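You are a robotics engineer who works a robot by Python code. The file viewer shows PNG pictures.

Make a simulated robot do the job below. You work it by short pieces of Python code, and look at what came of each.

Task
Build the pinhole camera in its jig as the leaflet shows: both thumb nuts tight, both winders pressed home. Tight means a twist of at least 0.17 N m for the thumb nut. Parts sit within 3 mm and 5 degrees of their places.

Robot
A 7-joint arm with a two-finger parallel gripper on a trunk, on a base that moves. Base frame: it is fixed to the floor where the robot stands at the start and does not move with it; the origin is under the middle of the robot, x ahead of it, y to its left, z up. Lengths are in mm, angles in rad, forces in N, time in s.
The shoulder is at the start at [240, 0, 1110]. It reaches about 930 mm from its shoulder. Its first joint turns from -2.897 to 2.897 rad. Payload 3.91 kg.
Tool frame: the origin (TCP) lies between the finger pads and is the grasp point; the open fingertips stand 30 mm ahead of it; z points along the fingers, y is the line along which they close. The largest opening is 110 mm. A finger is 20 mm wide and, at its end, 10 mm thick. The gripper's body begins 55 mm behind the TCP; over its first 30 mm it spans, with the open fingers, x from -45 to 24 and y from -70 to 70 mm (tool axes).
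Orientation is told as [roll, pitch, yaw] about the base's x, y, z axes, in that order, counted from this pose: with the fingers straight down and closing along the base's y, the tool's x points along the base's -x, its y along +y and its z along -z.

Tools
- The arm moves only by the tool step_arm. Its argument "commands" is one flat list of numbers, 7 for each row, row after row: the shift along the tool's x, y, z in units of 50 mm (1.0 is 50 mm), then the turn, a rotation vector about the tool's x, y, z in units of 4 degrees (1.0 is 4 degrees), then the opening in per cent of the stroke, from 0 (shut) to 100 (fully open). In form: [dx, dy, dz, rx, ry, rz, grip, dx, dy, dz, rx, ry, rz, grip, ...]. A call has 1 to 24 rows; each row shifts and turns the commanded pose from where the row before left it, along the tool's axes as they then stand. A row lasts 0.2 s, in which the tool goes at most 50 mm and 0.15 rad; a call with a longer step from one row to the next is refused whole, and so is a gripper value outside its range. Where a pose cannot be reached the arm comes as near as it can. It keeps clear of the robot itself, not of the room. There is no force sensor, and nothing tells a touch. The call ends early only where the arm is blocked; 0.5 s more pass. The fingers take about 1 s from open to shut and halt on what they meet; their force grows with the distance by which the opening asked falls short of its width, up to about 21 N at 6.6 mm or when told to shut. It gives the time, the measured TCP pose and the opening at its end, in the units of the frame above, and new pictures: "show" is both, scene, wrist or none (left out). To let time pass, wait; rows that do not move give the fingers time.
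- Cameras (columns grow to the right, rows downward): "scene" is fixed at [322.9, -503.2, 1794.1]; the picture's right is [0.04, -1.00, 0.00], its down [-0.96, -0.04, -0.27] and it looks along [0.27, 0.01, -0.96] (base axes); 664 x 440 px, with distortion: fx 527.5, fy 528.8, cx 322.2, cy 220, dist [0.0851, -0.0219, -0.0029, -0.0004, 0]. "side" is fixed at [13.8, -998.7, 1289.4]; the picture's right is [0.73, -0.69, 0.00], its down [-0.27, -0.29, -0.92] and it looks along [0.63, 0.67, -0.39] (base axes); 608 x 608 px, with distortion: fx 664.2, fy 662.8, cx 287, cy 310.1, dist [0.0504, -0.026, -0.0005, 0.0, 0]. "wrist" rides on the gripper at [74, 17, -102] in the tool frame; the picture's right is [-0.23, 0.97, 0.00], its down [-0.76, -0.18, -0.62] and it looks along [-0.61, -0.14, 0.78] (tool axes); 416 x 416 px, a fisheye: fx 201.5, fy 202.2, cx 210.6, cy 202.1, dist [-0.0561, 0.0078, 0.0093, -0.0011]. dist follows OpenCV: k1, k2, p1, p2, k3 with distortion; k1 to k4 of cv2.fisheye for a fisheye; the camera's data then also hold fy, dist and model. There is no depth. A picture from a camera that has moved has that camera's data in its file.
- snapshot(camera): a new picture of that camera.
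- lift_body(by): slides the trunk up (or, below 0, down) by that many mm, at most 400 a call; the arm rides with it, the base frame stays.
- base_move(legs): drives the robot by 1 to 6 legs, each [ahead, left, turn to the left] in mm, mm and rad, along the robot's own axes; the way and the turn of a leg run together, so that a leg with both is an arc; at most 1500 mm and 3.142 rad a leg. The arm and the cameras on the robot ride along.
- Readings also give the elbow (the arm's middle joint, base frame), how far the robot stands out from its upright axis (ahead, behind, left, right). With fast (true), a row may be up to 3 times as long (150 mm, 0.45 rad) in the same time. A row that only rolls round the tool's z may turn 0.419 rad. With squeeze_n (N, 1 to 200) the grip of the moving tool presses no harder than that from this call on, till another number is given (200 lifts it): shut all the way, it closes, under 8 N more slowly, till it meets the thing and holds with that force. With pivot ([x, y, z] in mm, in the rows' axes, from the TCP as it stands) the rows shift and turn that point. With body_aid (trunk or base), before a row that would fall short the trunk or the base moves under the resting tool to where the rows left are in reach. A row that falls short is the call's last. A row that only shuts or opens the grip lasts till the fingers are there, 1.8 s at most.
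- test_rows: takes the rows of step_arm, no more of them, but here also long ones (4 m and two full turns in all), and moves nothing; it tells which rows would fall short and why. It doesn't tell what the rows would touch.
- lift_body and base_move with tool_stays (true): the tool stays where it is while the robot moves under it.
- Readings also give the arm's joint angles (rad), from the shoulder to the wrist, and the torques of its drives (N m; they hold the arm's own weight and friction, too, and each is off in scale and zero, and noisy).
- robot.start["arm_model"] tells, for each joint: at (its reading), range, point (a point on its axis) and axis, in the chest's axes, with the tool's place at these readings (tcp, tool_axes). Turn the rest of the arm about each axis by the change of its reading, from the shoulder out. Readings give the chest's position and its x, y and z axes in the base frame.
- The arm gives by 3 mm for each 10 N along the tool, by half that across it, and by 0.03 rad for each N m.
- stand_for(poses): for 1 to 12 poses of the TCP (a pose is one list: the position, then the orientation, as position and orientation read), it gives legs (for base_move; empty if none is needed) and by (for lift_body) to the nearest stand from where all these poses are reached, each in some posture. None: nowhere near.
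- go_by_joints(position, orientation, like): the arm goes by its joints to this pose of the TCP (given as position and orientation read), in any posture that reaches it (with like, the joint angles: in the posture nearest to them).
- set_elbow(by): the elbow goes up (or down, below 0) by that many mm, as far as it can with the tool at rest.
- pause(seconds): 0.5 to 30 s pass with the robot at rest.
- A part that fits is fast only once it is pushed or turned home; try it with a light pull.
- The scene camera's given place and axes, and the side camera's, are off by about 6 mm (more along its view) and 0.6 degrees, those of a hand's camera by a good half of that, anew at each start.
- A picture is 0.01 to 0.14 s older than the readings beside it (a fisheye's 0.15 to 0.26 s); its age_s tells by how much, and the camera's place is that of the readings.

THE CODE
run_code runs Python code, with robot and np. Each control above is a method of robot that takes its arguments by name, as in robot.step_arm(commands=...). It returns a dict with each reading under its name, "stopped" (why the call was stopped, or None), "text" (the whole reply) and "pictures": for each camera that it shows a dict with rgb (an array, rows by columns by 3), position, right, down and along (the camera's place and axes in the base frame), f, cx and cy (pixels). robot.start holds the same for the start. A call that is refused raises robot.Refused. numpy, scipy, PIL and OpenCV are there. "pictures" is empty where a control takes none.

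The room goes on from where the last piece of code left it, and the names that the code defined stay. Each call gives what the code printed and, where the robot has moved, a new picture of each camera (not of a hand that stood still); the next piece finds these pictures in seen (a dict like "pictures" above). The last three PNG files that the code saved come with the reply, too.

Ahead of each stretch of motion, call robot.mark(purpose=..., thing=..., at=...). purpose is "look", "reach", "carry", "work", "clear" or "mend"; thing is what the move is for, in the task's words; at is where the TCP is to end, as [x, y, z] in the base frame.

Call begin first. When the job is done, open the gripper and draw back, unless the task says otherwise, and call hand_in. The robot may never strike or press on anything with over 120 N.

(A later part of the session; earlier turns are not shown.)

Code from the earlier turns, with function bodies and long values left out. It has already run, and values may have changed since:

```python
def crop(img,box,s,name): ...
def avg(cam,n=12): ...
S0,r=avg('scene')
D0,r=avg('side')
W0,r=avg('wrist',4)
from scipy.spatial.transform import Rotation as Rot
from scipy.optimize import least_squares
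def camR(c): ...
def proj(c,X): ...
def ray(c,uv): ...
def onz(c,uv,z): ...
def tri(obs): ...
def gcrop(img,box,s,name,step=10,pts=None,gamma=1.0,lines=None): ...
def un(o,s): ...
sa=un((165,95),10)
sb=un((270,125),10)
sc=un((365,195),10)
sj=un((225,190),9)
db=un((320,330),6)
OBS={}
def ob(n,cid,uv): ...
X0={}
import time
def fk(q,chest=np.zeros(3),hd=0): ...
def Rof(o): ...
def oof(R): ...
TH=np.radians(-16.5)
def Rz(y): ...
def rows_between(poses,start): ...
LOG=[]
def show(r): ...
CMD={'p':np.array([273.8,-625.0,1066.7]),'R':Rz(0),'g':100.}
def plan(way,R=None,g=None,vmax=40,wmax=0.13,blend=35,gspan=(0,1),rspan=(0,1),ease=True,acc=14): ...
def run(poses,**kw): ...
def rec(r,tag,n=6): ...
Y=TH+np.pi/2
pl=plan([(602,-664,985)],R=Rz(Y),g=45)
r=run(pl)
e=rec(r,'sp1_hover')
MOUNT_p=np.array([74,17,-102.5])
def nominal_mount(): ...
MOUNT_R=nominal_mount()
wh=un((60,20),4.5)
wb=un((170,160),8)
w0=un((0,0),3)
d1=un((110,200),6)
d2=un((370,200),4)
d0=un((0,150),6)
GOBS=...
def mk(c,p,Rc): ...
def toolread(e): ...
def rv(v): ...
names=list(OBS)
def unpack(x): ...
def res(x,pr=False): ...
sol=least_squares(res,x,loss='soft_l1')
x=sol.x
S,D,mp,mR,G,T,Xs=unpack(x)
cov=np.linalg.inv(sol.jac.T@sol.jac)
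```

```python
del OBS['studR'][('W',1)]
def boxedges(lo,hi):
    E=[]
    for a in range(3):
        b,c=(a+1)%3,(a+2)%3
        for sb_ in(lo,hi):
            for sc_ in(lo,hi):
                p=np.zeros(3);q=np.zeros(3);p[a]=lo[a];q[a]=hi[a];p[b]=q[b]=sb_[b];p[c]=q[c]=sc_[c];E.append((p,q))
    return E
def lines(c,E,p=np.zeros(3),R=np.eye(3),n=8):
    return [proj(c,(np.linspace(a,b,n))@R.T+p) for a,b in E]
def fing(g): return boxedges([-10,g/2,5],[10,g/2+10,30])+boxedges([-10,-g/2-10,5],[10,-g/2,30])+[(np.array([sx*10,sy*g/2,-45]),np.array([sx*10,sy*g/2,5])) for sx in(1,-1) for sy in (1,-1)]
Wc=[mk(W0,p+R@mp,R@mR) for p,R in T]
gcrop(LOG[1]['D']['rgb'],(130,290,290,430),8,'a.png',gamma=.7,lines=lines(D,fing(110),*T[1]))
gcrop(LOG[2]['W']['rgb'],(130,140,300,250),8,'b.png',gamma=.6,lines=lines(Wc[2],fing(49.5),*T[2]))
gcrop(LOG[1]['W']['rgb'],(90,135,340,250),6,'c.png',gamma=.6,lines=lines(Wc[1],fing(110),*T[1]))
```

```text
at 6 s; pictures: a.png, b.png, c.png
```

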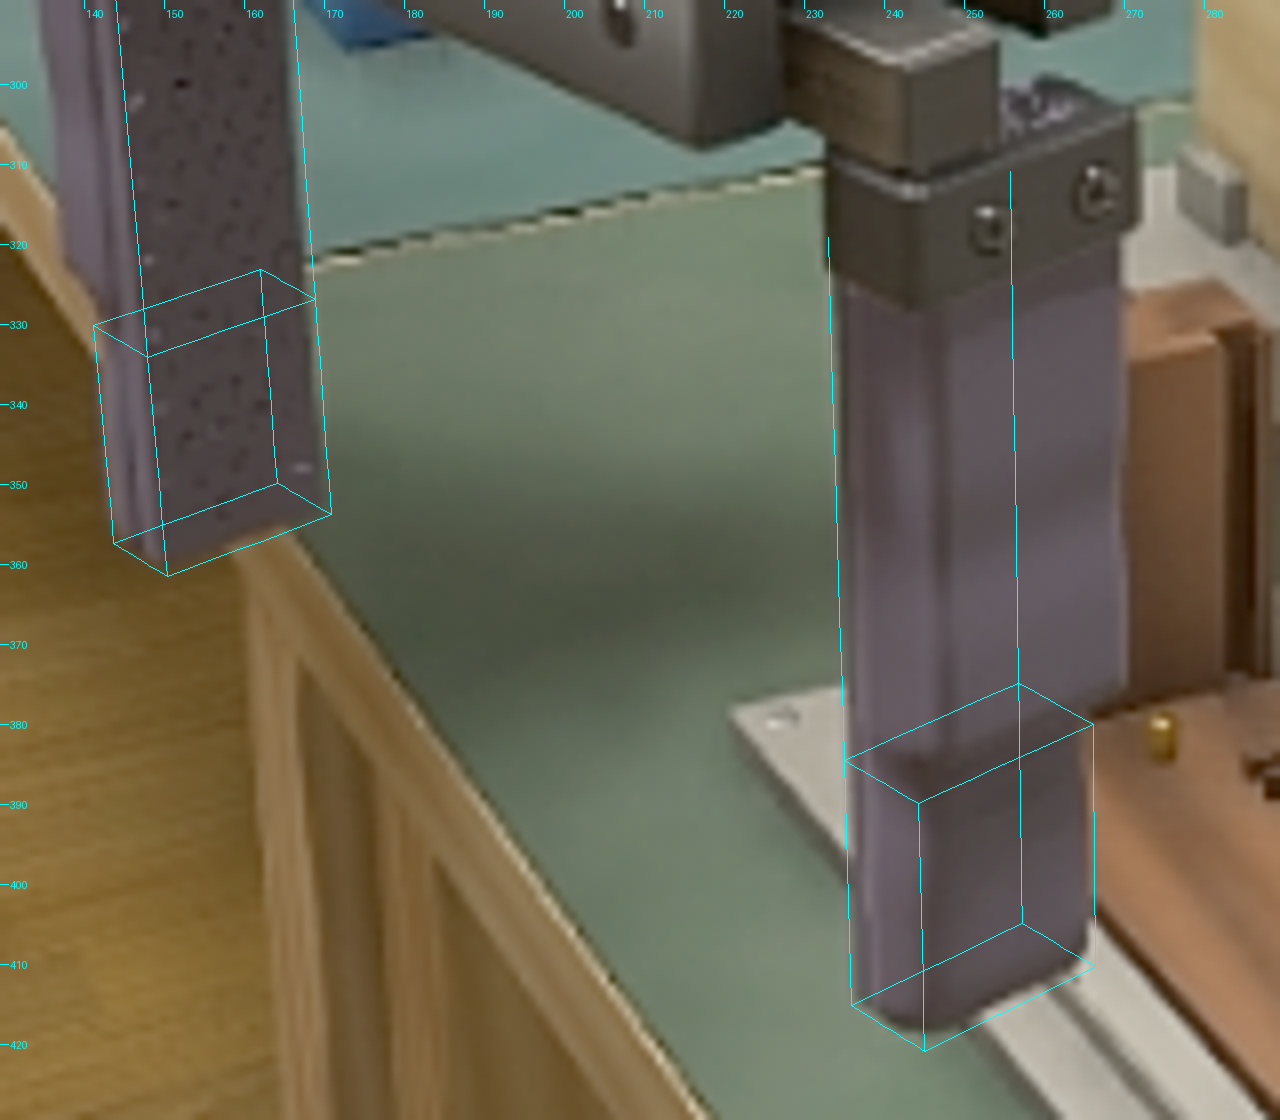

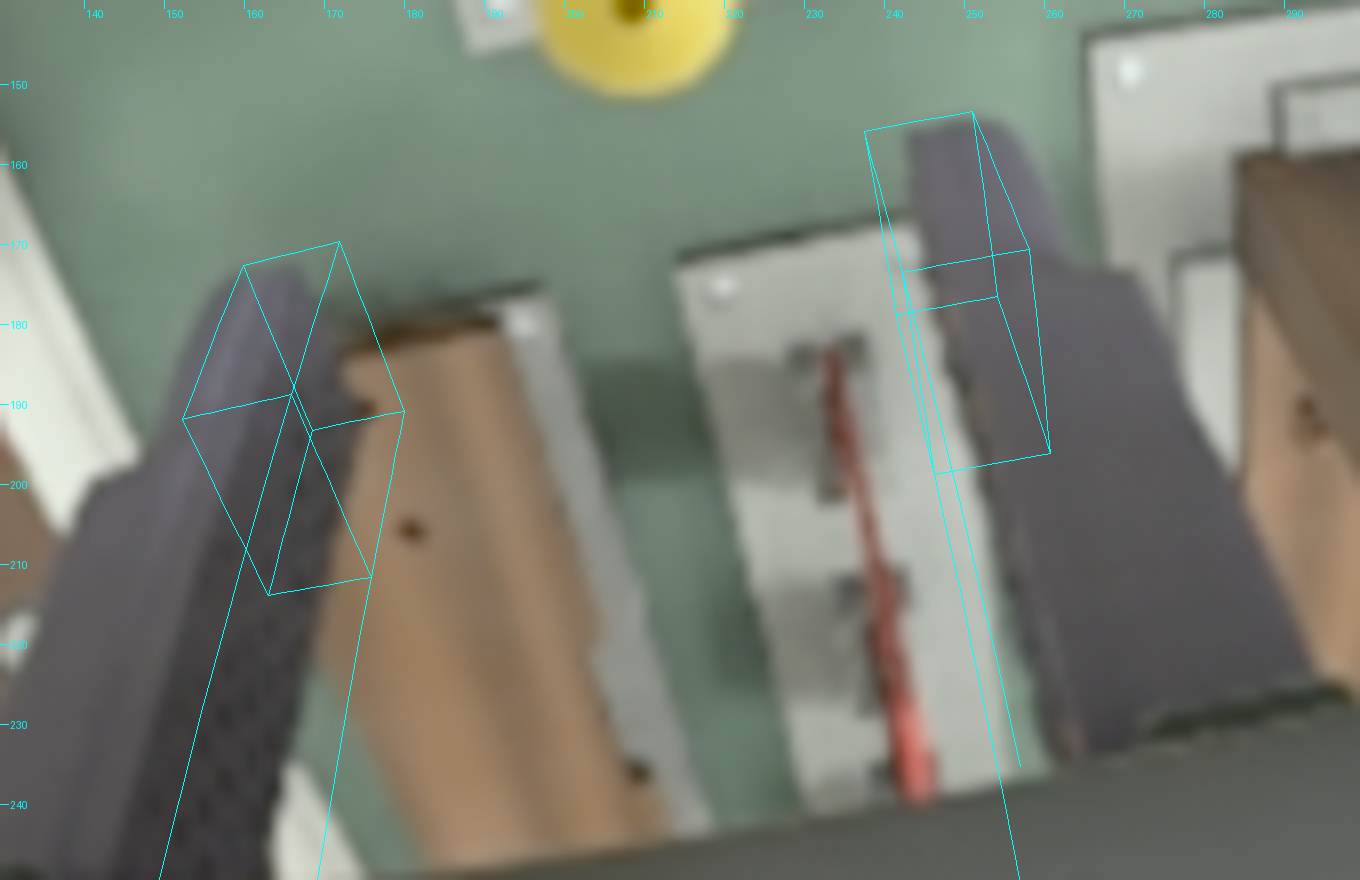

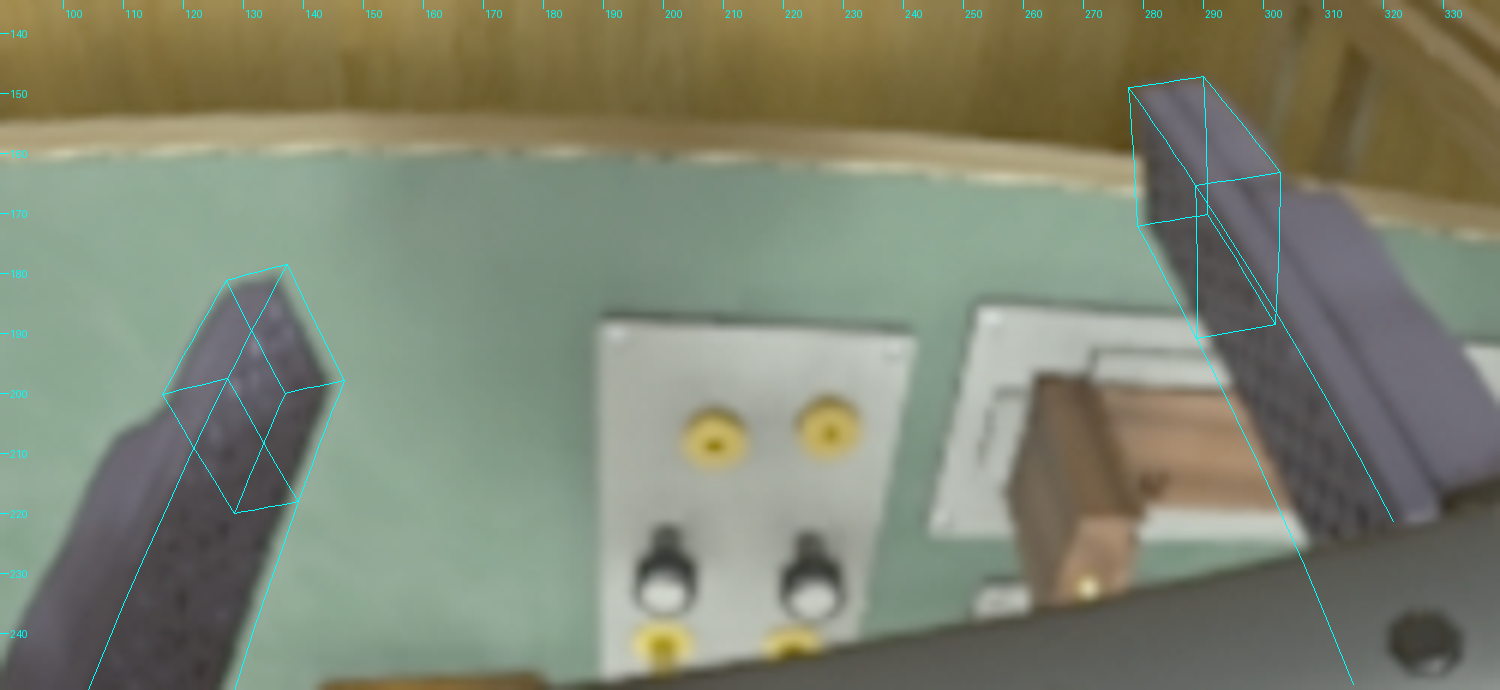

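```python
TH=np.radians(-17.05); RJ=Rot.from_euler('z',TH).as_matrix(); OJ=np.array([529.1,-467.2,827.0])
def toJ(X): return (np.array(X)-OJ)@RJ
def frJ(X): return np.array(X,float)@RJ.T+OJ
for n in names: print(n,toJ(Xs[n]).round(1))
gcrop(D0['rgb'],(235,315,305,400),14,'a.png',step=5,gamma=.7)
gcrop(D0['rgb'],(290,372,375,470),13,'b.png',step=5,gamma=.7)
gcrop(D0['rgb'],(270,265,375,365),13,'c.png',step=5,gamma=.8)
```

```text
jigBL [-47.4 117.5   0.5]
jigBR [ -47.5 -118.1    0.4]
jigTR [  48.  -118.2    0.4]
blBL [91.6 87.4  0.4]
blBR [ 91.9 -88.7   0.5]
blTR [128.4 -88.9   0.4]
pnBR [ 92.3 116.4   0.5]
pnBL [ 91.3 302.    0.6]
smBL [ -32.5 -151.9    0.6]
smBR [ -32.5 -248.1    0.6]
sp1 [ 125.9 -171.8   65.6]
sp2 [ 126.  -228.    65.8]
w1 [  60.8 -171.9   33.4]
w2 [  60.8 -228.    34. ]
n1 [  -4.3 -171.8   12.5]
n2 [   3.1 -212.4   13.1]
lid1 [195.9  90.4  17.7]
lid3 [196.1 -59.9  18.1]
lid4 [196.1 -89.8  17.9]
studL [-0.3 89.7 92.2]
studR [  0.4 -89.8  91.9]
pinL [ 0.3 60.  17.3]
frL [120.9 290.8  66.1]
frR [121.  130.   66.5]
bkL [185.6 290.3  66.7]
bkR [185.4 129.4  68.3]
shL [107.9 -45.4  98.3]
shR [108.7 -74.   97.1]
b1L [110.4  77.2  67.1]
b1R [111.2  42.8  67. ]
b2L [110.9  17.9  66.4]
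b2R [110.5 -17.6  67.7]
postR_fo [-28.4 -99.6  78. ]
postR_bo [ 29.9 -99.1  78.6]
postL_fo [-28.9  99.6  77.5]
postL_bo [29.1 99.6 77.9]
smTR [ 153.8 -248.3    0.4]
smTL [ 153.2 -152.6    0.4]
at 6 s; pictures: a.png, b.png, c.png
```

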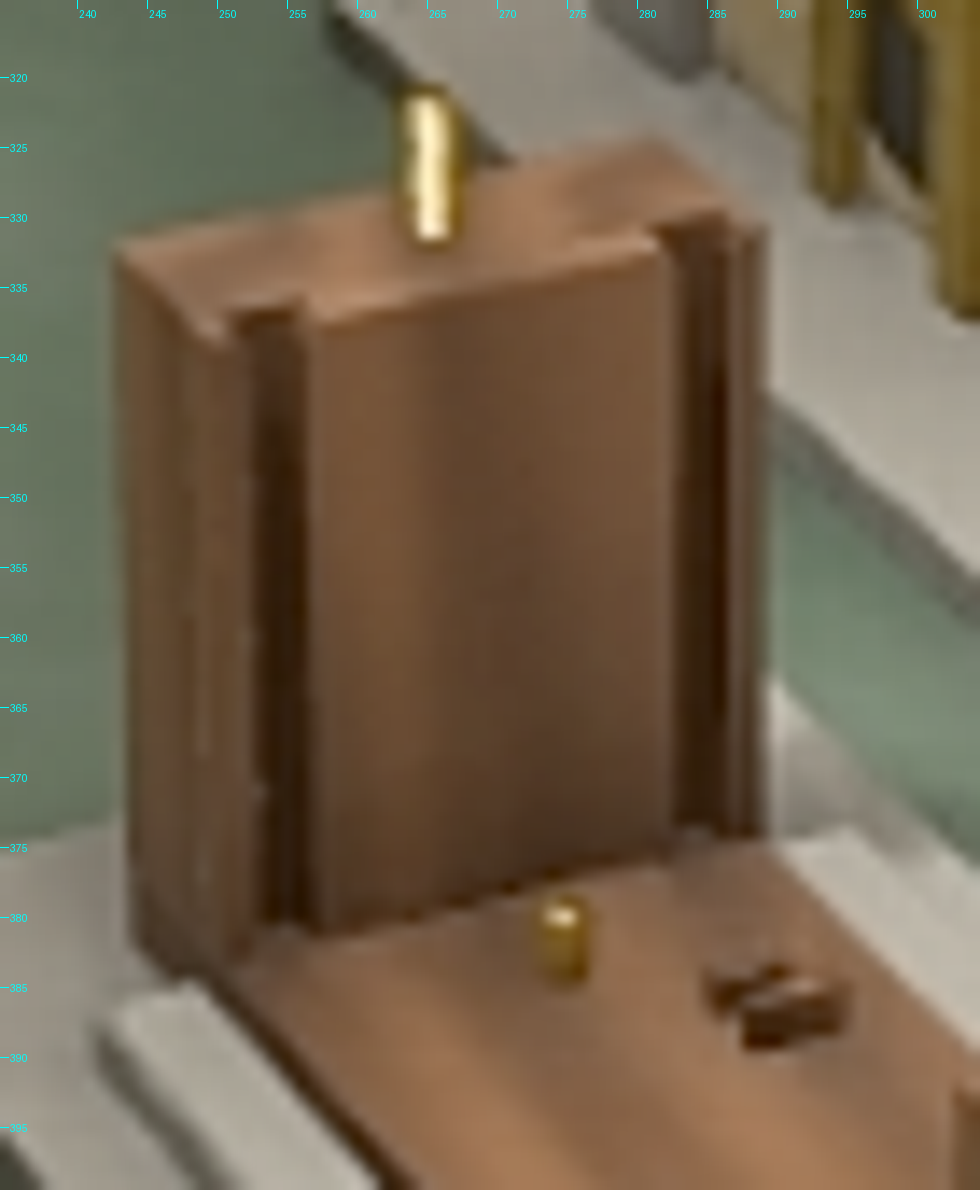

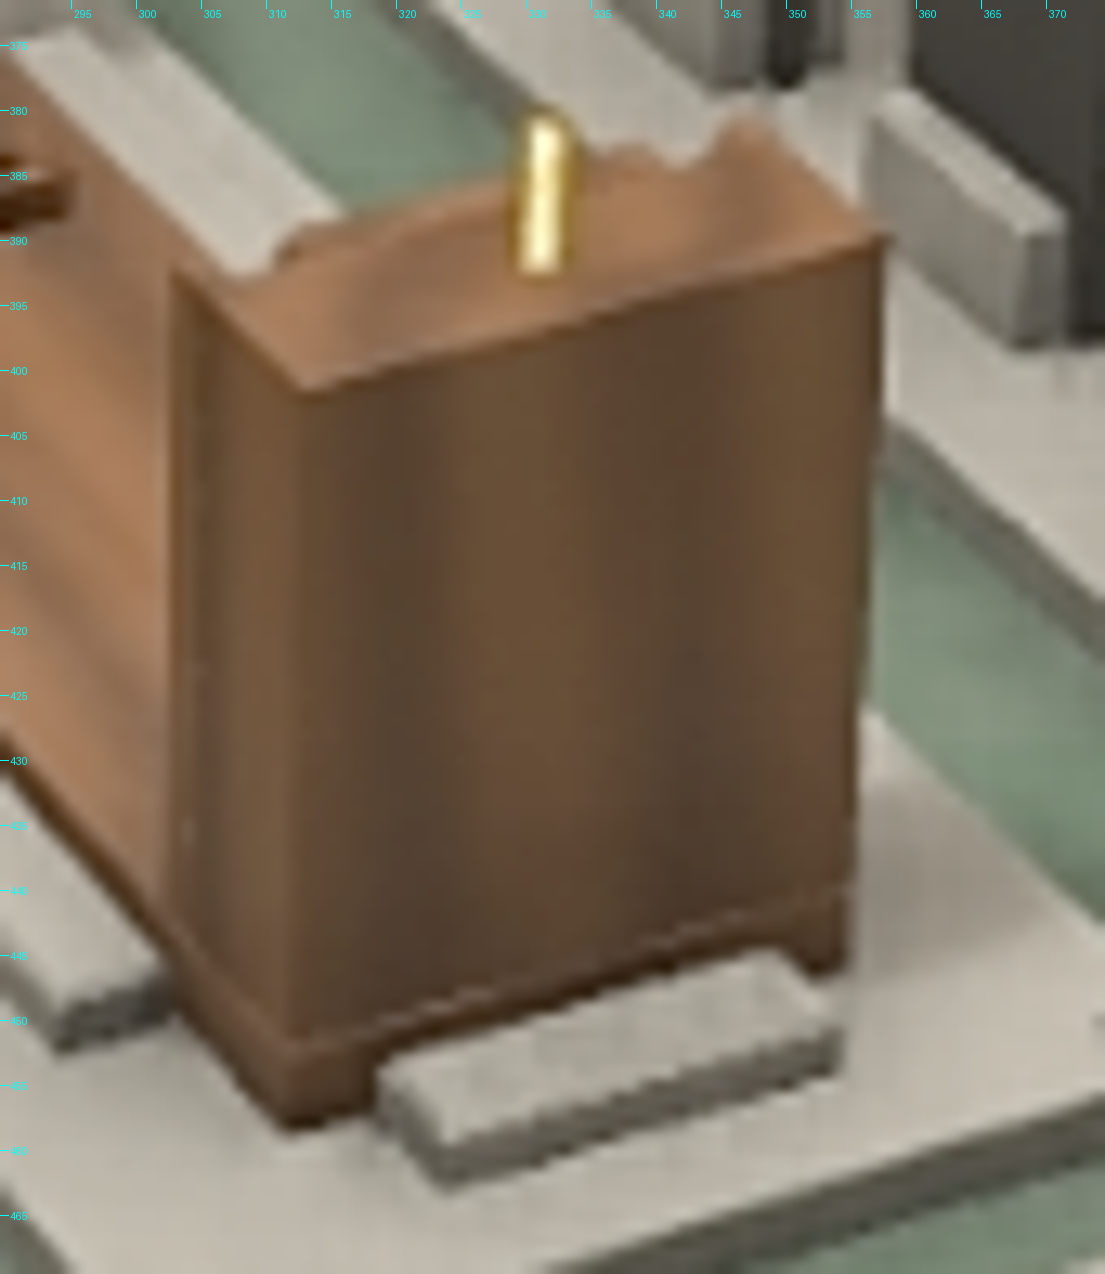

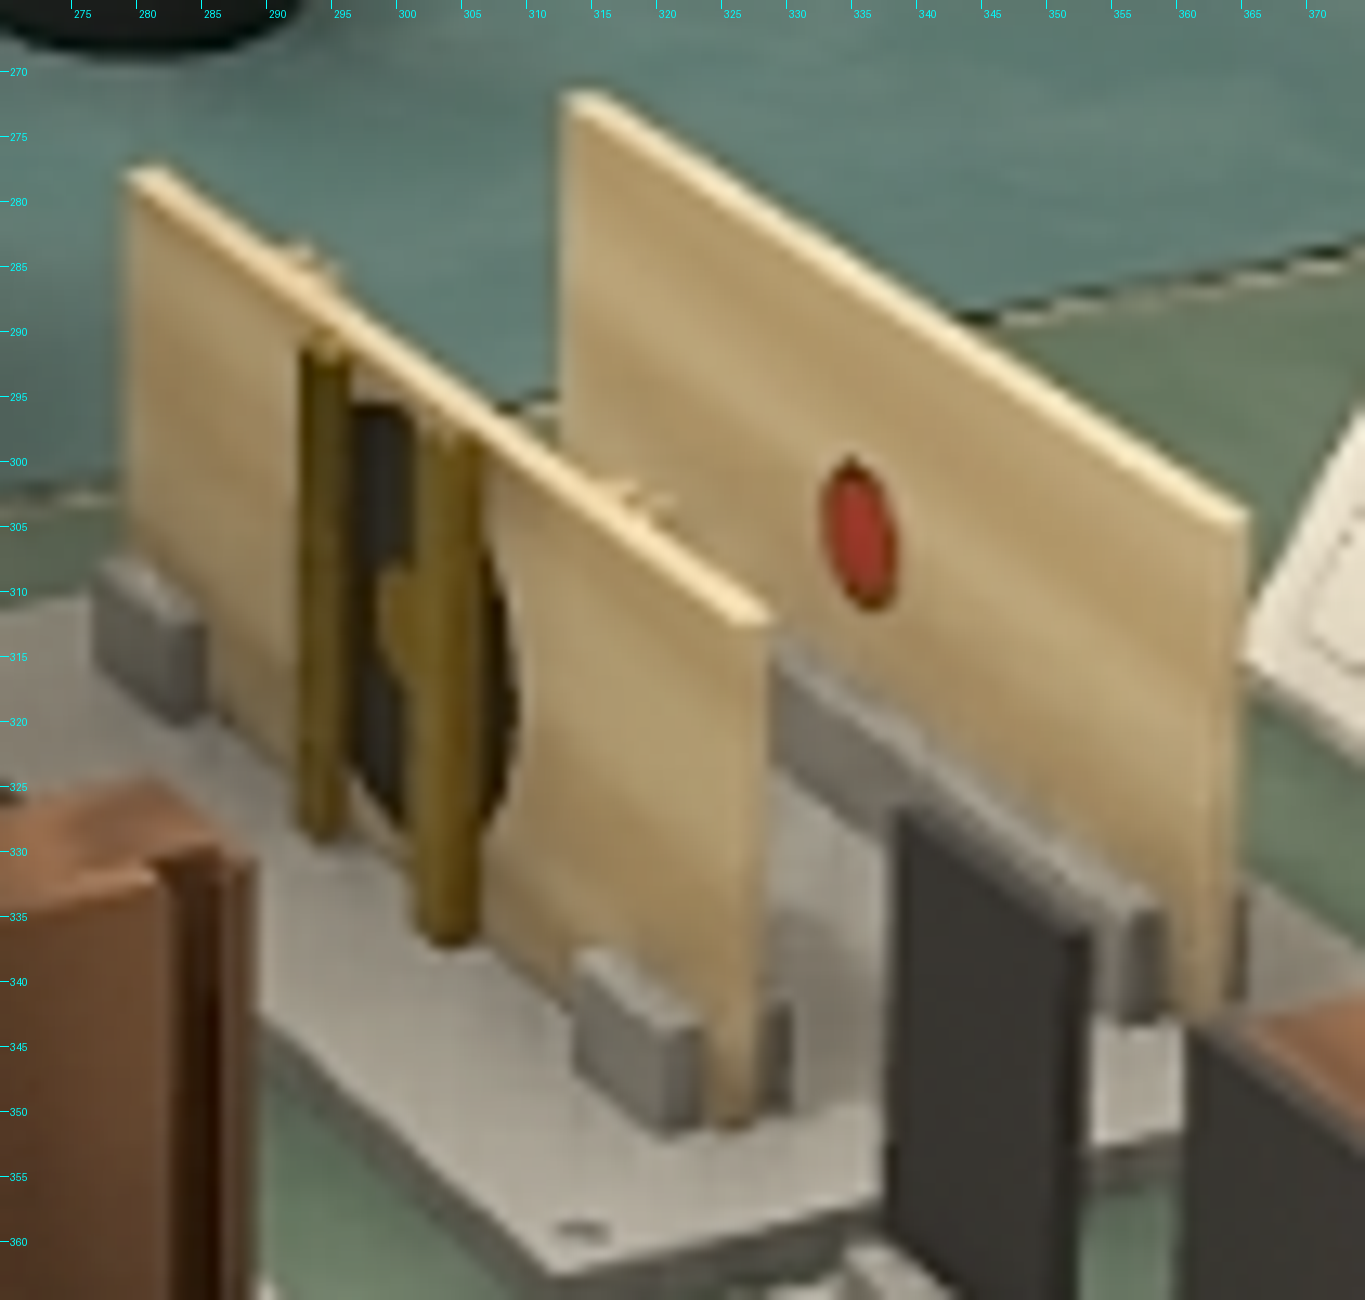

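```python
src='''
import numpy as np, scipy.sparse as sp
from scipy.ndimage import map_coordinates, gaussian_filter, spline_filter
class Rec:
    def __init__(s,P): s.P=P; s.used=set()
    def __getitem__(s,k): s.used.add(k); return s.P[k]
PV={};PR={}
def par(n,v,s):
    PV[n]=float(v);PR[n]=(float(v),float(s))
def ex(e):
    if isinstance(e,str):
        import re
        code=compile(re.sub(r'([A-Za-z_][A-Za-z_0-9]*)',r"P['\\1']",e),'e','eval')
        return lambda P:eval(code,{},{'P':P})
    return lambda P:e
def vec(v):
    f=[ex(a) for a in v]; return lambda P:np.array([g(P) for g in f],float)
class Obj:
    def __init__(s,name): s.name=name;s.E=[];s.O=[]
    def seg(s,a,b,tag='',trim=1.5):
        a,b=vec(a),vec(b); L=np.linalg.norm(a(PV)-b(PV)); m=min(trim/L,.3)
        s.E.append(dict(f=lambda P,t,c:a(P)+np.outer(m+t*(1-2*m),b(P)-a(P)),L=L,tag=tag))
    def poly(s,pts,close=True,tag=''):
        for i in range(len(pts)-(0 if close else 1)): s.seg(pts[i],pts[(i+1)%len(pts)],tag)
    def rect(s,u0,u1,v0,v1,z,tag=''): s.poly([(u0,v0,z),(u1,v0,z),(u1,v1,z),(u0,v1,z)],tag=tag)
    def occ(s,u0,u1,v0,v1,z0,z1): s.O.append(('b',vec((u0,v0,z0)),vec((u1,v1,z1))))
    def box(s,u0,u1,v0,v1,z0,z1,top=True,vert=True,bot=False,tag=''):
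        s.occ(u0,u1,v0,v1,z0,z1)
        if top: s.rect(u0,u1,v0,v1,z1,tag)
        if bot: s.rect(u0,u1,v0,v1,z0,tag)
        if vert:
            for u in(u0,u1):
                for v in(v0,v1): s.seg((u,v,z0),(u,v,z1),tag)
    def circ(s,u,v,z,r,tag=''):
        c=vec((u,v,z));r=ex(r)
        s.E.append(dict(f=lambda P,t,cc:c(P)+r(P)*np.c_[np.cos(t*6.2832),np.sin(t*6.2832),0*t],L=max(6.28*r(PV),24),tag=tag))
    def cyl(s,u,v,z0,z1,r,top=True,bot=False,sil=True,tag=''):
        a=vec((u,v,z0));b=vec((u,v,z1));rr=ex(r)
        s.O.append(('c',a,b,rr))
        if top:s.circ(u,v,z1,r,tag)
        if bot:s.circ(u,v,z0,r,tag)
        if sil:
            for sg in(1,-1):
                def f(P,t,c,sg=sg):
                    A,B,R=a(P),b(P),rr(P);d=c[:2]-A[:2];D=max(np.linalg.norm(d),R*1.01)
                    an=np.arctan2(d[1],d[0])+sg*np.arccos(R/D)
                    return A+np.array([np.cos(an),np.sin(an),0])*R+np.outer(.1+.8*t,B-A)
                s.E.append(dict(f=f,L=np.linalg.norm(a(PV)-b(PV)),tag=tag))
    def hidden(s,c,X,sh=.25):
        h=np.zeros(len(X),bool);d=X-c;d=np.where(np.abs(d)<1e-9,1e-9,d)
        for o in s.O:
            if o[0]=='b':
                a,b=o[1](PV),o[2](PV);lo=np.minimum(a,b)+sh;hi=np.maximum(a,b)-sh
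                t0=(lo-c)/d;t1=(hi-c)/d;tn=np.minimum(t0,t1).max(1);tf=np.maximum(t0,t1).min(1)
            else:
                a,b,r=o[1](PV),o[2](PV),o[3](PV)-sh
                z0,z1=min(a[2],b[2])+sh,max(a[2],b[2])-sh
                t0=(z0-c[2])/d[:,2];t1=(z1-c[2])/d[:,2]
                q=c[:2]-a[:2];A=(d[:,:2]**2).sum(1);B=d[:,:2]@q;C=q@q-r*r;di=B*B-A*C;sq=np.sqrt(np.maximum(di,0))
                tn=np.maximum(np.minimum(t0,t1),(-B-sq)/A);tf=np.where(di>0,np.minimum(np.maximum(t0,t1),(-B+sq)/A),-1e9)
            h|=(tn<tf)&(tn<1)&(tf>0)
        return h
def pcam(c,Y):
    d=c['dist']
    if c['model']=='fisheye':
        r=np.hypot(Y[:,0],Y[:,1])+1e-12; th=np.arctan2(r,Y[:,2]);t2=th*th
        td=th*(1+t2*(d[0]+t2*(d[1]+t2*(d[2]+t2*d[3]))))
        x=Y[:,0]/r*td; y=Y[:,1]/r*td
    else:
        a=Y[:,0]/Y[:,2]; b=Y[:,1]/Y[:,2]; r2=a*a+b*b
        k=1+d[0]*r2+d[1]*r2**2+d[4]*r2**3
        x=a*k+2*d[2]*a*b+d[3]*(r2+2*a*a); y=b*k+d[2]*(r2+2*b*b)+2*d[3]*a*b
    return np.c_[c['f']*x+c['cx'],c['fy']*y+c['cy']]
def rvm(v):
    a=np.sqrt(v[0]**2+v[1]**2+v[2]**2)
    K=np.array([[0,-v[2],v[1]],[v[2],0,-v[0]],[-v[1],v[0],0]])
    if a<1e-9: return np.eye(3)+K
    return np.eye(3)+np.sin(a)/a*K+(1-np.cos(a))/a/a*K@K
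def pose(n,p0,R0,st,sr,local=False):
    st=np.broadcast_to(st,3);sr=np.broadcast_to(sr,3)
    ks=[n+'_'+k for k in('x','y','z','a','b','c')]
    for k,s in zip(ks,list(st)+list(sr)): par(k,0,s)
    p0=np.array(p0,float);R0=np.array(R0,float)
    def f(P):
        v=[P[k] for k in ks];return p0+np.array(v[:3]),rvm(np.array(v[3:])*1e-3)@R0
    f.keys=ks
    return f
def mul(a,b):
    def f(P):
        p,R=a(P);q,S=b(P);return p+R@q,R@S
    return f
def inv(a):
    def f(P):
        p,R=a(P);return -R.T@p,R.T
    return f
def const(p,R=np.eye(3)):
    p=np.array(p,float); return lambda P:(p,R)
IDN=const([0,0,0])
class View:
    def __init__(s,name,pic,cam,objs,mask=None,sig=.3):
        s.name=name;s.pic=pic;s.cam=cam;s.objs=objs;s.mask=mask;s.M=[];s.pts=[];s.sig=sig
        im=pic['rgb'].astype(float)
        s.sp=[spline_filter(gaussian_filter(im[:,:,k],.5),3) for k in range(3)]
    def samples(s,spacing=2.0):
        out=[];H,W=s.pic['rgb'].shape[:2]
        rel=[mul(inv(s.cam),fr) for o,fr in s.objs];relv=[r(PV) for r in rel]
        for (o,fr),rl,(p,R) in zip(s.objs,rel,relv):
            c=-R.T@p
            for e in o.E:
                mid=e['f'](PV,np.array([.5]),c)@R.T+p
                n=int(np.clip(e['L']*s.pic['f']/np.linalg.norm(mid)/spacing,2,40));t=(np.arange(n)+.5)/n
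                Y=e['f'](PV,t,c)@R.T+p;Y2=e['f'](PV,t+1e-3,c)@R.T+p
                uv=pcam(s.pic,Y);tg=pcam(s.pic,Y2)-uv;tg/=np.linalg.norm(tg,axis=1)[:,None]+1e-12
                ok=(uv[:,0]>4)&(uv[:,0]<W-5)&(uv[:,1]>4)&(uv[:,1]<H-5)&(Y[:,2]>5)
                if s.pic['model']=='fisheye': ok&=np.hypot(uv[:,0]-s.pic['cx'],uv[:,1]-s.pic['cy'])<205
                if s.mask is not None: ok&=s.mask(uv)
                if ok.any(): out.append(dict(o=o,e=e,rel=rl,c=c,t=t[ok],Y=Y[ok],uv=uv[ok],n=np.c_[-tg[ok,1],tg[ok,0]]))
        if not out: return out
        Y=np.concatenate([m['Y'] for m in out]);h=np.zeros(len(Y),bool)
        for (o,fr),(p,R) in zip(s.objs,relv): h|=o.hidden(-R.T@p,(Y-p)@R)
        k=0;res=[]
        for m in out:
            v=~h[k:k+len(m['t'])];k+=len(m['t'])
            if v.any():
                for a in('t','Y','uv','n'): m[a]=m[a][v]
                res.append(m)
        return res
    def measure(s,w=2.0,thr=7,near=2.2):
        from scipy.spatial import cKDTree
        S=s.samples();s.S=S;s.M=[]
        if not S: return
        UV=np.concatenate([m['uv'] for m in S]);N=np.concatenate([m['n'] for m in S]);ID=np.concatenate([np.full(len(m['t']),i) for i,m in enumerate(S)])
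        bad=np.zeros(len(UV),bool)
        for i,j in cKDTree(UV).query_pairs(near+.8):
            if ID[i]!=ID[j] and abs(N[i]@(UV[j]-UV[i]))<near and abs(N[i]@N[j])>.7 and abs(N[i]@(UV[j]-UV[i]))>.5: bad[i]=bad[j]=True
        d=np.arange(-w-.5,w+.51,.25)
        Q=UV[:,None,:]+d[None,:,None]*N[:,None,:];TG=np.c_[N[:,1],-N[:,0]][:,None,:]
        pr=np.stack([sum(map_coordinates(a,[(Q+k*TG)[...,1],(Q+k*TG)[...,0]],order=3,prefilter=False,mode='nearest') for k in(-.7,0,.7))/3 for a in s.sp],-1)
        g=np.linalg.norm(pr[:,2:]-pr[:,:-2],axis=2)/.5/1.73;dd=d[1:-1]
        pk=(g[:,1:-1]>=g[:,2:])&(g[:,1:-1]>g[:,:-2])
        sc=np.where(pk,g[:,1:-1]*np.exp(-.5*(dd[1:-1]/w)**2),0);j=sc.argmax(1)+1;ar=np.arange(len(j))
        a,b,c=g[ar,j-1],g[ar,j],g[ar,j+1];off=dd[j]+.25*.5*(a-c)/(a-2*b+c-1e-9)
        ok=(sc.max(1)>0)&(b>thr)&~bad
        for i,m in enumerate(S):
            k=ID==i;v=ok[k]
            if v.any() and not m['e']['tag'].startswith('!'):
                wt=np.minimum(b[k][v]/20,1)/s.sig/np.sqrt(1+v.sum()/8)
                s.M.append(dict(o=m['o'],e=m['e'],rel=m['rel'],c=m['c'],t=m['t'][v],n=m['n'][v],m=(m['uv']+off[k][:,None]*m['n'])[v],w=wt))
    def point(s,fr,X,uv,sig=.3):
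        X=vec(X);e=dict(f=lambda P,t,c:np.tile(X(P),(2,1)),tag='pt')
        s.pts.append(dict(o=None,e=e,rel=mul(inv(s.cam),fr),c=np.zeros(3),t=np.zeros(2),n=np.eye(2),m=np.tile(uv,(2,1)),w=np.ones(2)/sig))
def solve(views,free=None,iters=3,extra=[],cs=.5,verbose=False):
    for it in range(iters):
        rows=[];k0=0;I=[];Jn=[];V=[];Rr=[];idx={}
        isfree=(lambda k:PR[k][1]>0) if free is None else (lambda k:k in free and PR[k][1]>0)
        raw=[]
        for v in views:
            cache={}
            for m in v.M+v.pts:
                key=id(m['rel'])
                if key not in cache:
                    rc=Rec(PV);base=m['rel'](rc);dl={}
                    for k in rc.used:
                        if isfree(k): PV[k]+=1e-3;dl[k]=m['rel'](PV);PV[k]-=1e-3
                    cache[key]=(base,dl)
                (p,R),dl=cache[key]
                rc=Rec(PV);X=m['e']['f'](rc,m['t'],m['c']);Y=X@R.T+p
                uv=pcam(v.pic,Y);r=((uv-m['m'])*m['n']).sum(1);m['r']=r;raw.append(r)
                Gd=np.stack([((pcam(v.pic,Y+1e-3*a)-uv)*m['n']).sum(1)/1e-3 for a in np.eye(3)],1)
                w=m['w']/np.sqrt(1+(r/cs)**2)
                cols={k:((X@Rk.T+pk-Y)*Gd).sum(1)/1e-3 for k,(pk,Rk) in dl.items()}
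                for k in rc.used:
                    if isfree(k):
                        PV[k]+=1e-3;cols[k]=cols.get(k,0)+(((m['e']['f'](PV,m['t'],m['c'])-X)@R.T)*Gd).sum(1)/1e-3;PV[k]-=1e-3
                for k,cv in cols.items():
                    I.append(k0+np.arange(len(r)));Jn.append(np.full(len(r),idx.setdefault(k,len(idx))));V.append(cv*w)
                Rr.append(r*w);k0+=len(r)
        for f in extra:
            rc=Rec(PV);r=np.atleast_1d(f(rc))
            for k in rc.used:
                if isfree(k):
                    PV[k]+=1e-3;cv=(np.atleast_1d(f(PV))-r)/1e-3;PV[k]-=1e-3
                    I.append(k0+np.arange(len(r)));Jn.append(np.full(len(r),idx.setdefault(k,len(idx))));V.append(cv)
            Rr.append(r);k0+=len(r)
        J=sp.csr_matrix((np.concatenate(V),(np.concatenate(I),np.concatenate(Jn))),shape=(k0,len(idx)));r=np.concatenate(Rr)
        ks=list(idx);s=np.array([PR[k][1] for k in ks]);d0=np.array([PV[k]-PR[k][0] for k in ks])
        H=(J.T@J).toarray()+np.diag(1/s**2);dx=-np.linalg.solve(H,J.T@r+d0/s**2)
        for k,d in zip(ks,dx): PV[k]+=d
    raw=np.concatenate(raw);sd=dict(zip(ks,np.sqrt(np.diag(np.linalg.inv(H)))))
    if verbose: print('n',len(raw),'med|r|',np.median(np.abs(raw)).round(3))
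    return sd
def fit(views,free=None,ws=(3,2,1.5),extra=[],mv=None):
    for w in ws:
        for v in (views if mv is None else mv): v.measure(w)
        sd=solve(views,free,iters=3,extra=extra,cs=w/4,verbose=(w==ws[-1]))
    return sd
def overlay(v,box,s,name,gamma=.8,meas=False):
    from PIL import ImageDraw
    im=gcrop(v.pic['rgb'],box,s,name,gamma=gamma);d=ImageDraw.Draw(im)
    for m in v.samples(1.5):
        for p in m['uv']:
            x,y=(p[0]-box[0]+.5)*s,(p[1]-box[1]+.5)*s;d.rectangle([x-.6,y-.6,x+.6,y+.6],fill='cyan')
    if meas:
        for m in v.M:
            for p in m['m']:
                x,y=(p[0]-box[0]+.5)*s,(p[1]-box[1]+.5)*s;d.rectangle([x-.6,y-.6,x+.6,y+.6],fill='red')
    im.save(name)
'''
open('ef.py','w').write(src); exec(src)
# rough dims by back-projection
def Jcam(c): return mk(c,toJ(c['position']),RJ.T@camR(c).T)
SJ,DJ=Jcam(S),Jcam(D)
def onp(c,uv,ax,val):
    v=ray(c,uv); return c['position']+v*(val-c['position'][ax])/v[ax]
la=un((235,315),14); lb=un((290,372),13); lc=un((270,265),13)
print('postL floor inner',[onp(DJ,la(*p),2,10).round(1) for p in [(320,938),(670,858),(252,955),(712,838),(762,835)]])
print('postL top',[onp(DJ,la(*p),2,78).round(1) for p in [(315,325),(660,250),(215,342),(765,228),(235,315),(725,212)]])
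print('postL top S',[onp(SJ,sj(*p),2,78).round(1) for p in [(275,500),(300,450),(365,270),(385,230),(272,445),(360,232),(1050,762),(1058,700),(1118,530),(1135,475),(1075,712),(1143,495)]])
print('floor slots',[onp(SJ,sj(*p),2,13).round(1) for p in [(530,405),(578,412),(520,445),(565,455),(920,530),(968,545),(908,578),(955,588)]],[onp(DJ,la(*p),2,13).round(1) for p in [(705,975),(778,965),(745,1015),(845,995)]])
print('seam',onp(DJ,lb(297,1048),1,-100),onp(DJ,lb(290,1132),1,-100))
print('rails',[onp(DJ,lc(*p),0,115).round(1) for p in [(302,350),(300,835),(418,440),(418,935)]],[onp(SJ,sa(*p),2,62).round(1) for p in [(412,540),(445,545),(590,600),(622,600),(297,428),(341,440),(738,572),(780,585)]])
print('lid',[onp(SJ,sb(*p),2,18).round(1) for p in [(245,40),(147,298),(1135,615),(1220,345),(525,430),(540,405),(750,472),(745,500)]],onp(DJ,db(770,467),1,-100),onp(DJ,db(770,497),1,-100))
print('lidrack',[onp(SJ,sb(*p),2,0).round(1) for p in [(168,372),(1087,668)]],onp(DJ,db(978,470),2,0))
print('panel rack',[onp(SJ,sa(*p),2,0).round(1) for p in [(55,668),(1010,990),(1238,402)]],'thick',onp(DJ,db(360,1360),1,-254),onp(DJ,db(360,1328),1,-254))
```

```text
postL floor inner [array([-18.4,  77.1,  10. ]), array([19.6, 76.4, 10. ]), array([-25.7,  76.9,  10. ]), array([25.2, 78.2, 10. ]), array([29.9, 76.5, 10. ])]
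postL top [array([-18.6,  75.4,  78. ]), array([18.2, 75.9, 78. ]), array([-28.7,  76.2,  78. ]), array([29.6, 75.9, 78. ]), array([-24.6,  80.7,  78. ]), array([27.7, 80.9, 78. ])]
postL top S [array([-28.9,  77.7,  78. ]), array([-18.1,  76.7,  78. ]), array([19.6, 77.6, 78. ]), array([28.4, 76.7, 78. ]), array([-19. ,  82.1,  78. ]), array([26.5, 81.2, 78. ]), array([-28.4, -79.3,  78. ]), array([-16.6, -77. ,  78. ]), array([ 18.4, -77.4,  78. ]), array([ 29.8, -77.1,  78. ]), array([-17.8, -80.8,  78. ]), array([ 26.6, -79.8,  78. ])]
floor slots [array([18.3, 47.6, 13. ]), array([20.1, 37.7, 13. ]), array([ 9.6, 46.6, 13. ]), array([10.7, 37.1, 13. ]), array([ 19.7, -37.5,  13. ]), array([ 19.9, -47.9,  13. ]), array([  9.3, -38.4,  13. ]), array([ 10.5, -48.2,  13. ])] [array([10.2, 49.3, 13. ]), array([17.4, 47.9, 13. ]), array([10.2, 40.7, 13. ]), array([20.6, 39.9, 13. ])]
seam [ -28.052 -100.      10.417] [ -28.575 -100.       1.601]
rails [array([115. , 233.7,  63.4]), array([115. , 233.2,  -3.3]), array([115. , 202.4,  63. ]), array([115. , 200.6,  -3.3])] [array([114.2, 231.3,  62. ]), array([115.3, 225.2,  62. ]), array([114.1, 196.2,  62. ]), array([116. , 190.7,  62. ]), array([127.8, 259.5,  62. ]), array([128.3, 251. ,  62. ]), array([128.2, 172.6,  62. ]), array([128.4, 164.5,  62. ])]
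lid [array([224.4, 100.5,  18. ]), array([167.5, 100.2,  18. ]), array([168.3, -99.8,  18. ]), array([226. , -98.9,  18. ]), array([165.8,  22.2,  18. ]), array([171.6,  21.2,  18. ]), array([171.9, -21.4,  18. ]), array([166.2, -22.3,  18. ])] [ 166.255 -100.      17.607] [ 167.198 -100.       9.943]
lidrack [array([160.8,  94.7,   0. ]), array([161.6, -94.4,   0. ])] [226.03  -98.884   0.   ]
panel rack [array([ 86.6, 308.5,   0. ]), array([ 86.1, 110.2,   0. ]), array([215.8, 110.4,   0. ])] thick [ -37.63  -254.      -7.069] [ -38.084 -254.      -0.281]
at 6 s; pictures: none, as the robot has not moved
```

```python
PV.clear();PR.clear()
for k,v,s in [('pt',7,1),('ju',54,1),('jv',124,1),('bl0',86,2),('bl1',134,2),('bl2',-95,2),('bl3',94,2),('pn0',86,2),('pn1',216,2),('pn2',110,2),('pn3',308.5,2),
 ('sm0',-38.3,2),('sm1',159.5,2),('sm2',-254,2),('sm3',-146,2),('lr0',161,2),('lr1',229,3),('lr2',-94.5,2),('lr3',94.5,2),
 ('bu',29,1),('bv',100,1),('bi',76.5,1),('bf',10,1),('bh',78,1),('gi',19,1),('go',25,1),('gd',81,1),('sv',90,.5),('sh',92.5,1),('sr',2.4,.4),('pv',60,.5),('ph',17,1),('pr',2.2,.4),
 ('spR',13,1),('spr',6,1),('spH',65.5,1),('spt',1.5,.5),('sph',2.6,.5),('nR',12,1),('nH',10,1),('nh',2.5,.5),('wR',13,1),('wc',9,1),
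 ('pL',80.5,1),('pT',2,.5),('pH',67,1),('bW',17.5,1),('bT',1.5,.5),('bH',67,1),('sW',14.5,1),('sT',1,.5),('sH',97.5,1),('lu',29,1),('lv',100,1),('lt',8,.7),('lh',3,.5),('ln',22,1),('lm',24,1),
 ('fw',10,.4),('fz',30,.3),('fo',1,1),('gx',23.5,2),('gy1',45.8,2),('gy2',25.1,2),('gz',-65,3)]: par(k,v,s)
fJ=pose('J',OJ,RJ,4,6)
fS=pose('S',S0['position'],camR(S0).T,6,8); fD=pose('D',D0['position'],camR(D0).T,6,8); fM=pose('M',MOUNT_p,MOUNT_R,3,5)
for f,v in((fS,x[0:6]),(fD,x[6:12]),(fM,x[12:18])):
    for k,a in zip(f.keys,v): PV[k]=a
racks=Obj('racks')
racks.box('-ju','ju','-jv','jv','-pt',0,vert=False,bot=True)
for n in('bl','pn','sm','lr'): racks.box(n+'0',n+'1',n+'2',n+'3','-pt',0,vert=False,bot=True)
racks.occ(-500,900,-900,900,-40,'-pt')
for a in [(-42,-29.3,-75,75),(29.3,42,-75,75),(-20,20,100.3,113),(-20,20,-113,-100.3)]: racks.box(*a,0,5,tag='!')
for v in(60,0,-60):
    for u in((103,108.5),(112.5,118)): racks.box(*u,v-14,v+14,0,14,tag='!')
for a in[(113,118.7,134,157),(113,118.7,263,287),(123.3,129,134,157),(123.3,129,263,287),(177,183.2,135,285),(187.8,194,135,285)]: racks.box(*a,0,14,tag='!')
body=Obj('body')
body.occ('-bu','bu','-bv','bv',0,'bf')
for su in('-','+'):
    body.seg((su+'bu','-bi','bf'),(su+'bu','bi','bf'))
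for sg in('-','+'):
    body.occ('-bu','bu',sg+'gd',sg+'bv',0,'bh'); body.occ('-gi','gi',sg+'bi',sg+'bv',0,'bh')
    body.occ('go','bu',sg+'bi',sg+'bv',0,'bh');body.occ('-go','-bu',sg+'bi',sg+'bv',0,'bh')
    body.poly([('-bu',sg+'gd','bh'),('-bu',sg+'bv','bh'),('bu',sg+'bv','bh'),('bu',sg+'gd','bh')],close=False)
    body.seg(('-gi',sg+'bi','bh'),('gi',sg+'bi','bh'),tag='!');body.seg(('-gi',sg+'bi','bf'),('gi',sg+'bi','bf'))
    for su in('-','+'):
        body.seg((su+'bu',sg+'bv',0),(su+'bu',sg+'bv','bh')); body.seg((su+'bu',sg+'bi','bf'),(su+'bu',sg+'bi','bh'))
        body.seg((su+'gi',sg+'bi','bf'),(su+'gi',sg+'bi','bh'),tag='!');body.seg((su+'go',sg+'bi','bf'),(su+'go',sg+'bi','bh'),tag='!')
    body.cyl(0,sg+'sv','bh','sh','sr',tag='!'); body.cyl(0,sg+'pv','bf','ph','pr',tag='!')
spool=Obj('spool'); spool.cyl(0,0,'spH-spt','spH','spR',top=True,bot=True,sil=False); spool.cyl(0,0,0,'spt','spR',top=True,bot=True,sil=False); spool.cyl(0,0,'spt','spH-spt','spr',top=False); spool.circ(0,0,'spH','sph')
nut=Obj('nut'); nut.cyl(0,0,'-nH',0,'nR',bot=True); nut.circ(0,0,0,'nh')
wind=Obj('wind'); wind.cyl(0,0,-15,-2,'wR',top=False,bot=False); wind.circ(0,0,0,'wc'); wind.O.append(('c',vec((0,0,-33)),vec((0,0,-15)),ex(6.5)))
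def slab(name,T,W,H):
    o=Obj(name); o.box('-'+T,T,'-'+W,W,0,H,bot=True); return o
front=slab('front','pT','pL','pH'); back=slab('back','pT','pL','pH'); baf=slab('baf','bT','bW','bH'); shut=slab('shut','sT','sW','sH')
for sg in(1,-1):
    front.box(-8,'-pT',sg*13,sg*19,0,64,tag='!')
    for v in(38.7,47.3): front.box('pT',8,sg*v-1,sg*v+1,0,63,tag='!')
lid=Obj('lid'); lid.occ('-lm','lu','-lv','lv','-lt',0); lid.occ('-lu','lu','ln','lv','-lt',0); lid.occ('-lu','lu','-ln','-lv','-lt',0)
for z in(0,'-lt'): lid.poly([('-lu','-lv',z),('lu','-lv',z),('lu','lv',z),('-lu','lv',z),('-lu','ln',z),('-lm','ln',z),('-lm','-ln',z),('-lu','-ln',z)])
for v in('sv','-sv','pv','-pv'): lid.circ(0,v,0,'lh')
I3=np.eye(3)
def inJ(n,p,st=2,sr=(15,15,15),R=I3): return mul(fJ,pose(n,p,R,st,sr))
fB=inJ('B',[0,0,0],(1,1,0),(0,0,5))
ST={'racks':(racks,fJ),'body':(body,fB),
 'sp1':(spool,inJ('sp1',[126,-172,0],(2,2,.01),(3,3,0))),'sp2':(spool,inJ('sp2',[126,-228,0],(2,2,.01),(3,3,0))),
 'n1':(nut,inJ('n1',[-4.3,-171.8,12.7],2,(3,3,0))),'n2':(nut,inJ('n2',[3.1,-212.4,12.7],2,(3,3,0))),
 'w1':(wind,inJ('w1',[60.8,-172,33.6],2,(10,10,0))),'w2':(wind,inJ('w2',[60.8,-228,33.6],2,(10,10,0))),
 'front':(front,inJ('fr',[121,210.4,0],(2,2,.01),(2,20,5))),'back':(back,inJ('bk',[185.5,210,0],(2,2,.01),(2,20,5))),
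 'b1':(baf,inJ('b1',[110.6,60,0],(2,2,.01),(2,30,15))),'b2':(baf,inJ('b2',[110.6,0,0],(2,2,.01),(2,30,15))),'shut':(shut,inJ('sht',[110.5,-60,0],(2,2,.01),(2,30,15))),
 'lid':(lid,inJ('lid',[196.1,0,18],2,(2,2,5)))}
PV['sht_b']=-22
def gripper(gap,n):
    o=Obj('grip'); g=f'({gap}/2+fo)'
    for s in('-','+'):
        o.occ(-11,11,s+g,s+f'({g}+10)',-60,30.3); o.occ(-13,13,s+g,s+f'({g}+17)',-60,7)
    o.occ(-45,25,-66,66,-130,-54); o.O.append(('c',vec((0,0,-300)),vec((0,0,-100)),ex(50)))
    return o
def fingeredges(gap):
    o=Obj('fing'); g=f'({gap}/2+fo)'
    for s in('-','+'):
        o.seg(('-fw',s+g,-40),('-fw',s+g,27)); o.seg(('-fw',s+g,'fz'),('fw',s+g,'fz'),trim=3)
        o.seg(('fw',s+f'({g}+1)','fz'),('fw',s+f'({g}+7)','fz'),trim=.5)
    return o
VW={};VD={};VS={};FT={}
def toolframe(i):
    if i not in FT: FT[i]=pose(f'T{i}',*toolread(LOG[i]),.6,1.5)
    return FT[i]
def gapof(i): return LOG[i].get('gap',LOG[i]['r']['finger_gap'])
def wmask(uv): return uv[:,1]<np.interp(uv[:,0],[0,60,80,200,338,362,416],[330,330,253,242,214,255,255])
def addW(i,state,fe=False):
    ft=toolframe(i); objs=list(state.values())+[(gripper(gapof(i),i),ft)]+([(fingeredges(gapof(i)),ft)] if fe else [])
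    VW[i]=View(f'W{i}',LOG[i]['W'],mul(ft,fM),objs,wmask); return VW[i]
def addD(i,state):
    ft=toolframe(i); VD[i]=View(f'D{i}',LOG[i]['D'],fD,list(state.values())+[(gripper(gapof(i),i),ft)]); return VD[i]
for i in range(3): addW(i,ST,True); addD(i,ST)
VS[0]=View('S0',S0,fS,list(ST.values()))
GP={'g1':('gx','gy1','gz'),'g2':('gx','gy2','gz'),'g3':('gx','-gy2','gz'),'g4':('gx','-gy1','gz')}
for n,k,uv in GOBS: (VD if k[0]=='D' else VW)[k[1]].point(FT[k[1]],GP[n],uv,.4 if k[0]=='D' else .8)
VD[1].measure=lambda *a:None; VD[2].measure=lambda *a:None
for v in(VD[0],VS[0]):
    k=v.name[0]
    for n,X in dict(studL=(0,'sv','sh'),studR=(0,'-sv','sh'),pinL=(0,'pv','ph')).items(): v.point(fB,X,OBS[n][k],.5)
VS[0].point(fB,(0,'-pv','ph'),sj(994,649),.5)
for i in range(3):
    for k,a in zip(FT[i].keys,x[22+6*i:28+6*i]): PV[k]=a
ALL=lambda:list(VW.values())+list(VD.values())+list(VS.values())
t=time.time(); sd=fit(ALL(),ws=(2.5,2,1.5)); print(time.time()-t)
def pp(sd,f=lambda k:True): print('  '.join(f'{k}={PV[k]:.2f}({sd[k]:.2f})' for k in PV if k in sd and f(k)))
pp(sd)
overlay(VD[0],(215,260,545,560),4.4,'a.png'); overlay(VW[2],(140,40,350,250),6.5,'b.png'); overlay(VS[0],(165,95,470,325),4.7,'c.png')
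```

```text
n 3865 med|r| 0.109
13.753395557403564
pt=7.38(0.11)  ju=54.23(0.13)  jv=124.70(0.20)  bl0=85.13(0.21)  bl1=134.86(0.25)  bl2=-94.93(0.21)  bl3=94.62(0.34)  pn0=85.03(0.31)  pn1=214.69(0.42)  pn2=109.25(0.42)  pn3=308.93(0.56)  sm0=-39.83(0.21)  sm1=159.74(0.29)  sm2=-254.59(0.35)  sm3=-145.16(0.24)  lr0=159.71(0.32)  lr1=228.82(0.76)  lr2=-94.89(0.27)  lr3=94.58(0.51)  bu=29.42(0.08)  bv=99.88(0.18)  bi=76.19(0.22)  bf=9.80(0.21)  bh=77.91(0.18)  gi=19.00(1.00)  gd=81.00(1.00)  sv=89.89(0.22)  sh=91.90(0.46)  pv=60.03(0.22)  ph=17.10(0.62)  spR=12.45(0.05)  spr=5.84(0.07)  spH=65.29(0.19)  spt=1.82(0.23)  sph=2.56(0.08)  nR=10.96(0.07)  nH=10.38(0.28)  nh=2.41(0.09)  wR=12.70(0.07)  wc=8.18(0.08)  pL=80.19(0.34)  pT=2.47(0.21)  pH=66.54(0.43)  bW=17.70(0.17)  bT=1.49(0.41)  bH=67.26(0.26)  sW=14.72(0.15)  sT=1.21(0.23)  sH=96.77(0.35)  lu=29.72(0.19)  lv=99.99(0.23)  lt=7.63(0.21)  lh=2.72(0.11)  ln=21.29(0.29)  lm=24.41(0.30)  fw=9.73(0.36)  fz=29.94(0.30)  fo=0.40(0.13)  gx=22.23(0.43)  gy1=45.62(0.23)  gy2=25.00(0.18)  gz=-63.23(0.49)  J_x=0.71(0.59)  J_y=0.36(0.54)  J_z=-1.11(0.80)  J_a=0.43(1.62)  J_b=1.69(1.52)  J_c=-0.33(1.58)  S_x=6.49(1.96)  S_y=-3.17(1.94)  S_z=1.35(1.30)  S_a=-0.54(2.00)  S_b=5.47(2.15)  S_c=-8.57(1.54)  D_x=1.23(1.04)  D_y=5.32(1.08)  D_z=1.56(1.10)  D_a=-6.44(1.47)  D_b=2.82(1.40)  D_c=-2.14(1.48)  M_x=-0.95(0.44)  M_y=2.57(0.20)  M_z=4.64(0.47)  M_a=-5.23(1.07)  M_b=1.11(1.55)  M_c=1.80(1.32)  B_x=0.26(0.14)  B_y=0.18(0.18)  B_c=-1.46(1.07)  sp1_x=-0.66(0.25)  sp1_y=0.38(0.29)  sp1_z=0.00(0.01)  sp1_a=-0.75(2.16)  sp1_b=-3.68(2.09)  sp2_x=-0.87(0.27)  sp2_y=0.28(0.34)  sp2_z=0.00(0.01)  sp2_a=-0.23(2.02)  sp2_b=-0.51(2.13)  n1_x=-0.69(0.19)  n1_y=-0.08(0.28)  n1_z=-0.27(0.19)  n1_a=0.27(2.97)  n1_b=0.05(2.98)  n2_x=-0.63(0.20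)  n2_y=0.30(0.32)  n2_z=-0.37(0.19)  n2_a=0.31(2.97)  n2_b=-0.21(2.98)  w1_x=-0.64(0.21)  w1_y=0.20(0.29)  w1_z=-0.20(0.23)  w1_a=-2.40(8.85)  w1_b=-0.37(8.78)  w2_x=-0.73(0.23)  w2_y=0.30(0.34)  w2_z=-0.09(0.23)  w2_a=-1.35(8.61)  w2_b=0.99(8.84)  fr_x=-0.45(0.40)  fr_y=0.40(0.56)  fr_z=0.00(0.01)  fr_a=0.62(1.86)  fr_b=1.34(8.02)  fr_c=-2.02(2.88)  bk_x=-0.23(0.55)  bk_y=0.17(0.62)  bk_z=-0.00(0.01)  bk_a=0.09(1.97)  bk_b=-3.57(9.29)  bk_c=1.47(2.95)  b1_x=0.35(0.60)  b1_y=0.37(0.42)  b1_z=0.00(0.01)  b1_a=-0.10(1.97)  b1_b=-19.43(10.87)  b1_c=4.81(13.10)  b2_x=-0.66(0.59)  b2_y=-0.03(0.29)  b2_z=0.00(0.01)  b2_a=0.05(1.95)  b2_b=-4.84(10.76)  b2_c=10.48(12.71)  sht_x=-0.37(0.48)  sht_y=0.20(0.27)  sht_z=0.00(0.01)  sht_a=-0.63(1.87)  sht_b=-31.35(8.84)  sht_c=1.74(14.77)  lid_x=-0.87(0.32)  lid_y=-0.04(0.25)  lid_z=0.05(0.21)  lid_a=0.11(1.40)  lid_b=-0.62(1.92)  lid_c=-0.33(1.94)  T0_x=-0.05(0.46)  T0_y=0.17(0.49)  T0_z=-0.40(0.43)  T0_a=0.77(1.31)  T0_b=1.18(1.18)  T0_c=-0.14(1.32)  T1_x=-0.15(0.43)  T1_y=0.10(0.46)  T1_z=0.55(0.43)  T1_a=0.62(1.27)  T1_b=-1.43(1.11)  T1_c=-1.80(1.19)  T2_x=0.10(0.49)  T2_y=-0.30(0.52)  T2_z=-0.15(0.46)  T2_a=-0.56(1.30)  T2_b=-0.68(1.21)  T2_c=3.02(1.22)
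at 6 s; pictures: a.png, b.png, c.png
```

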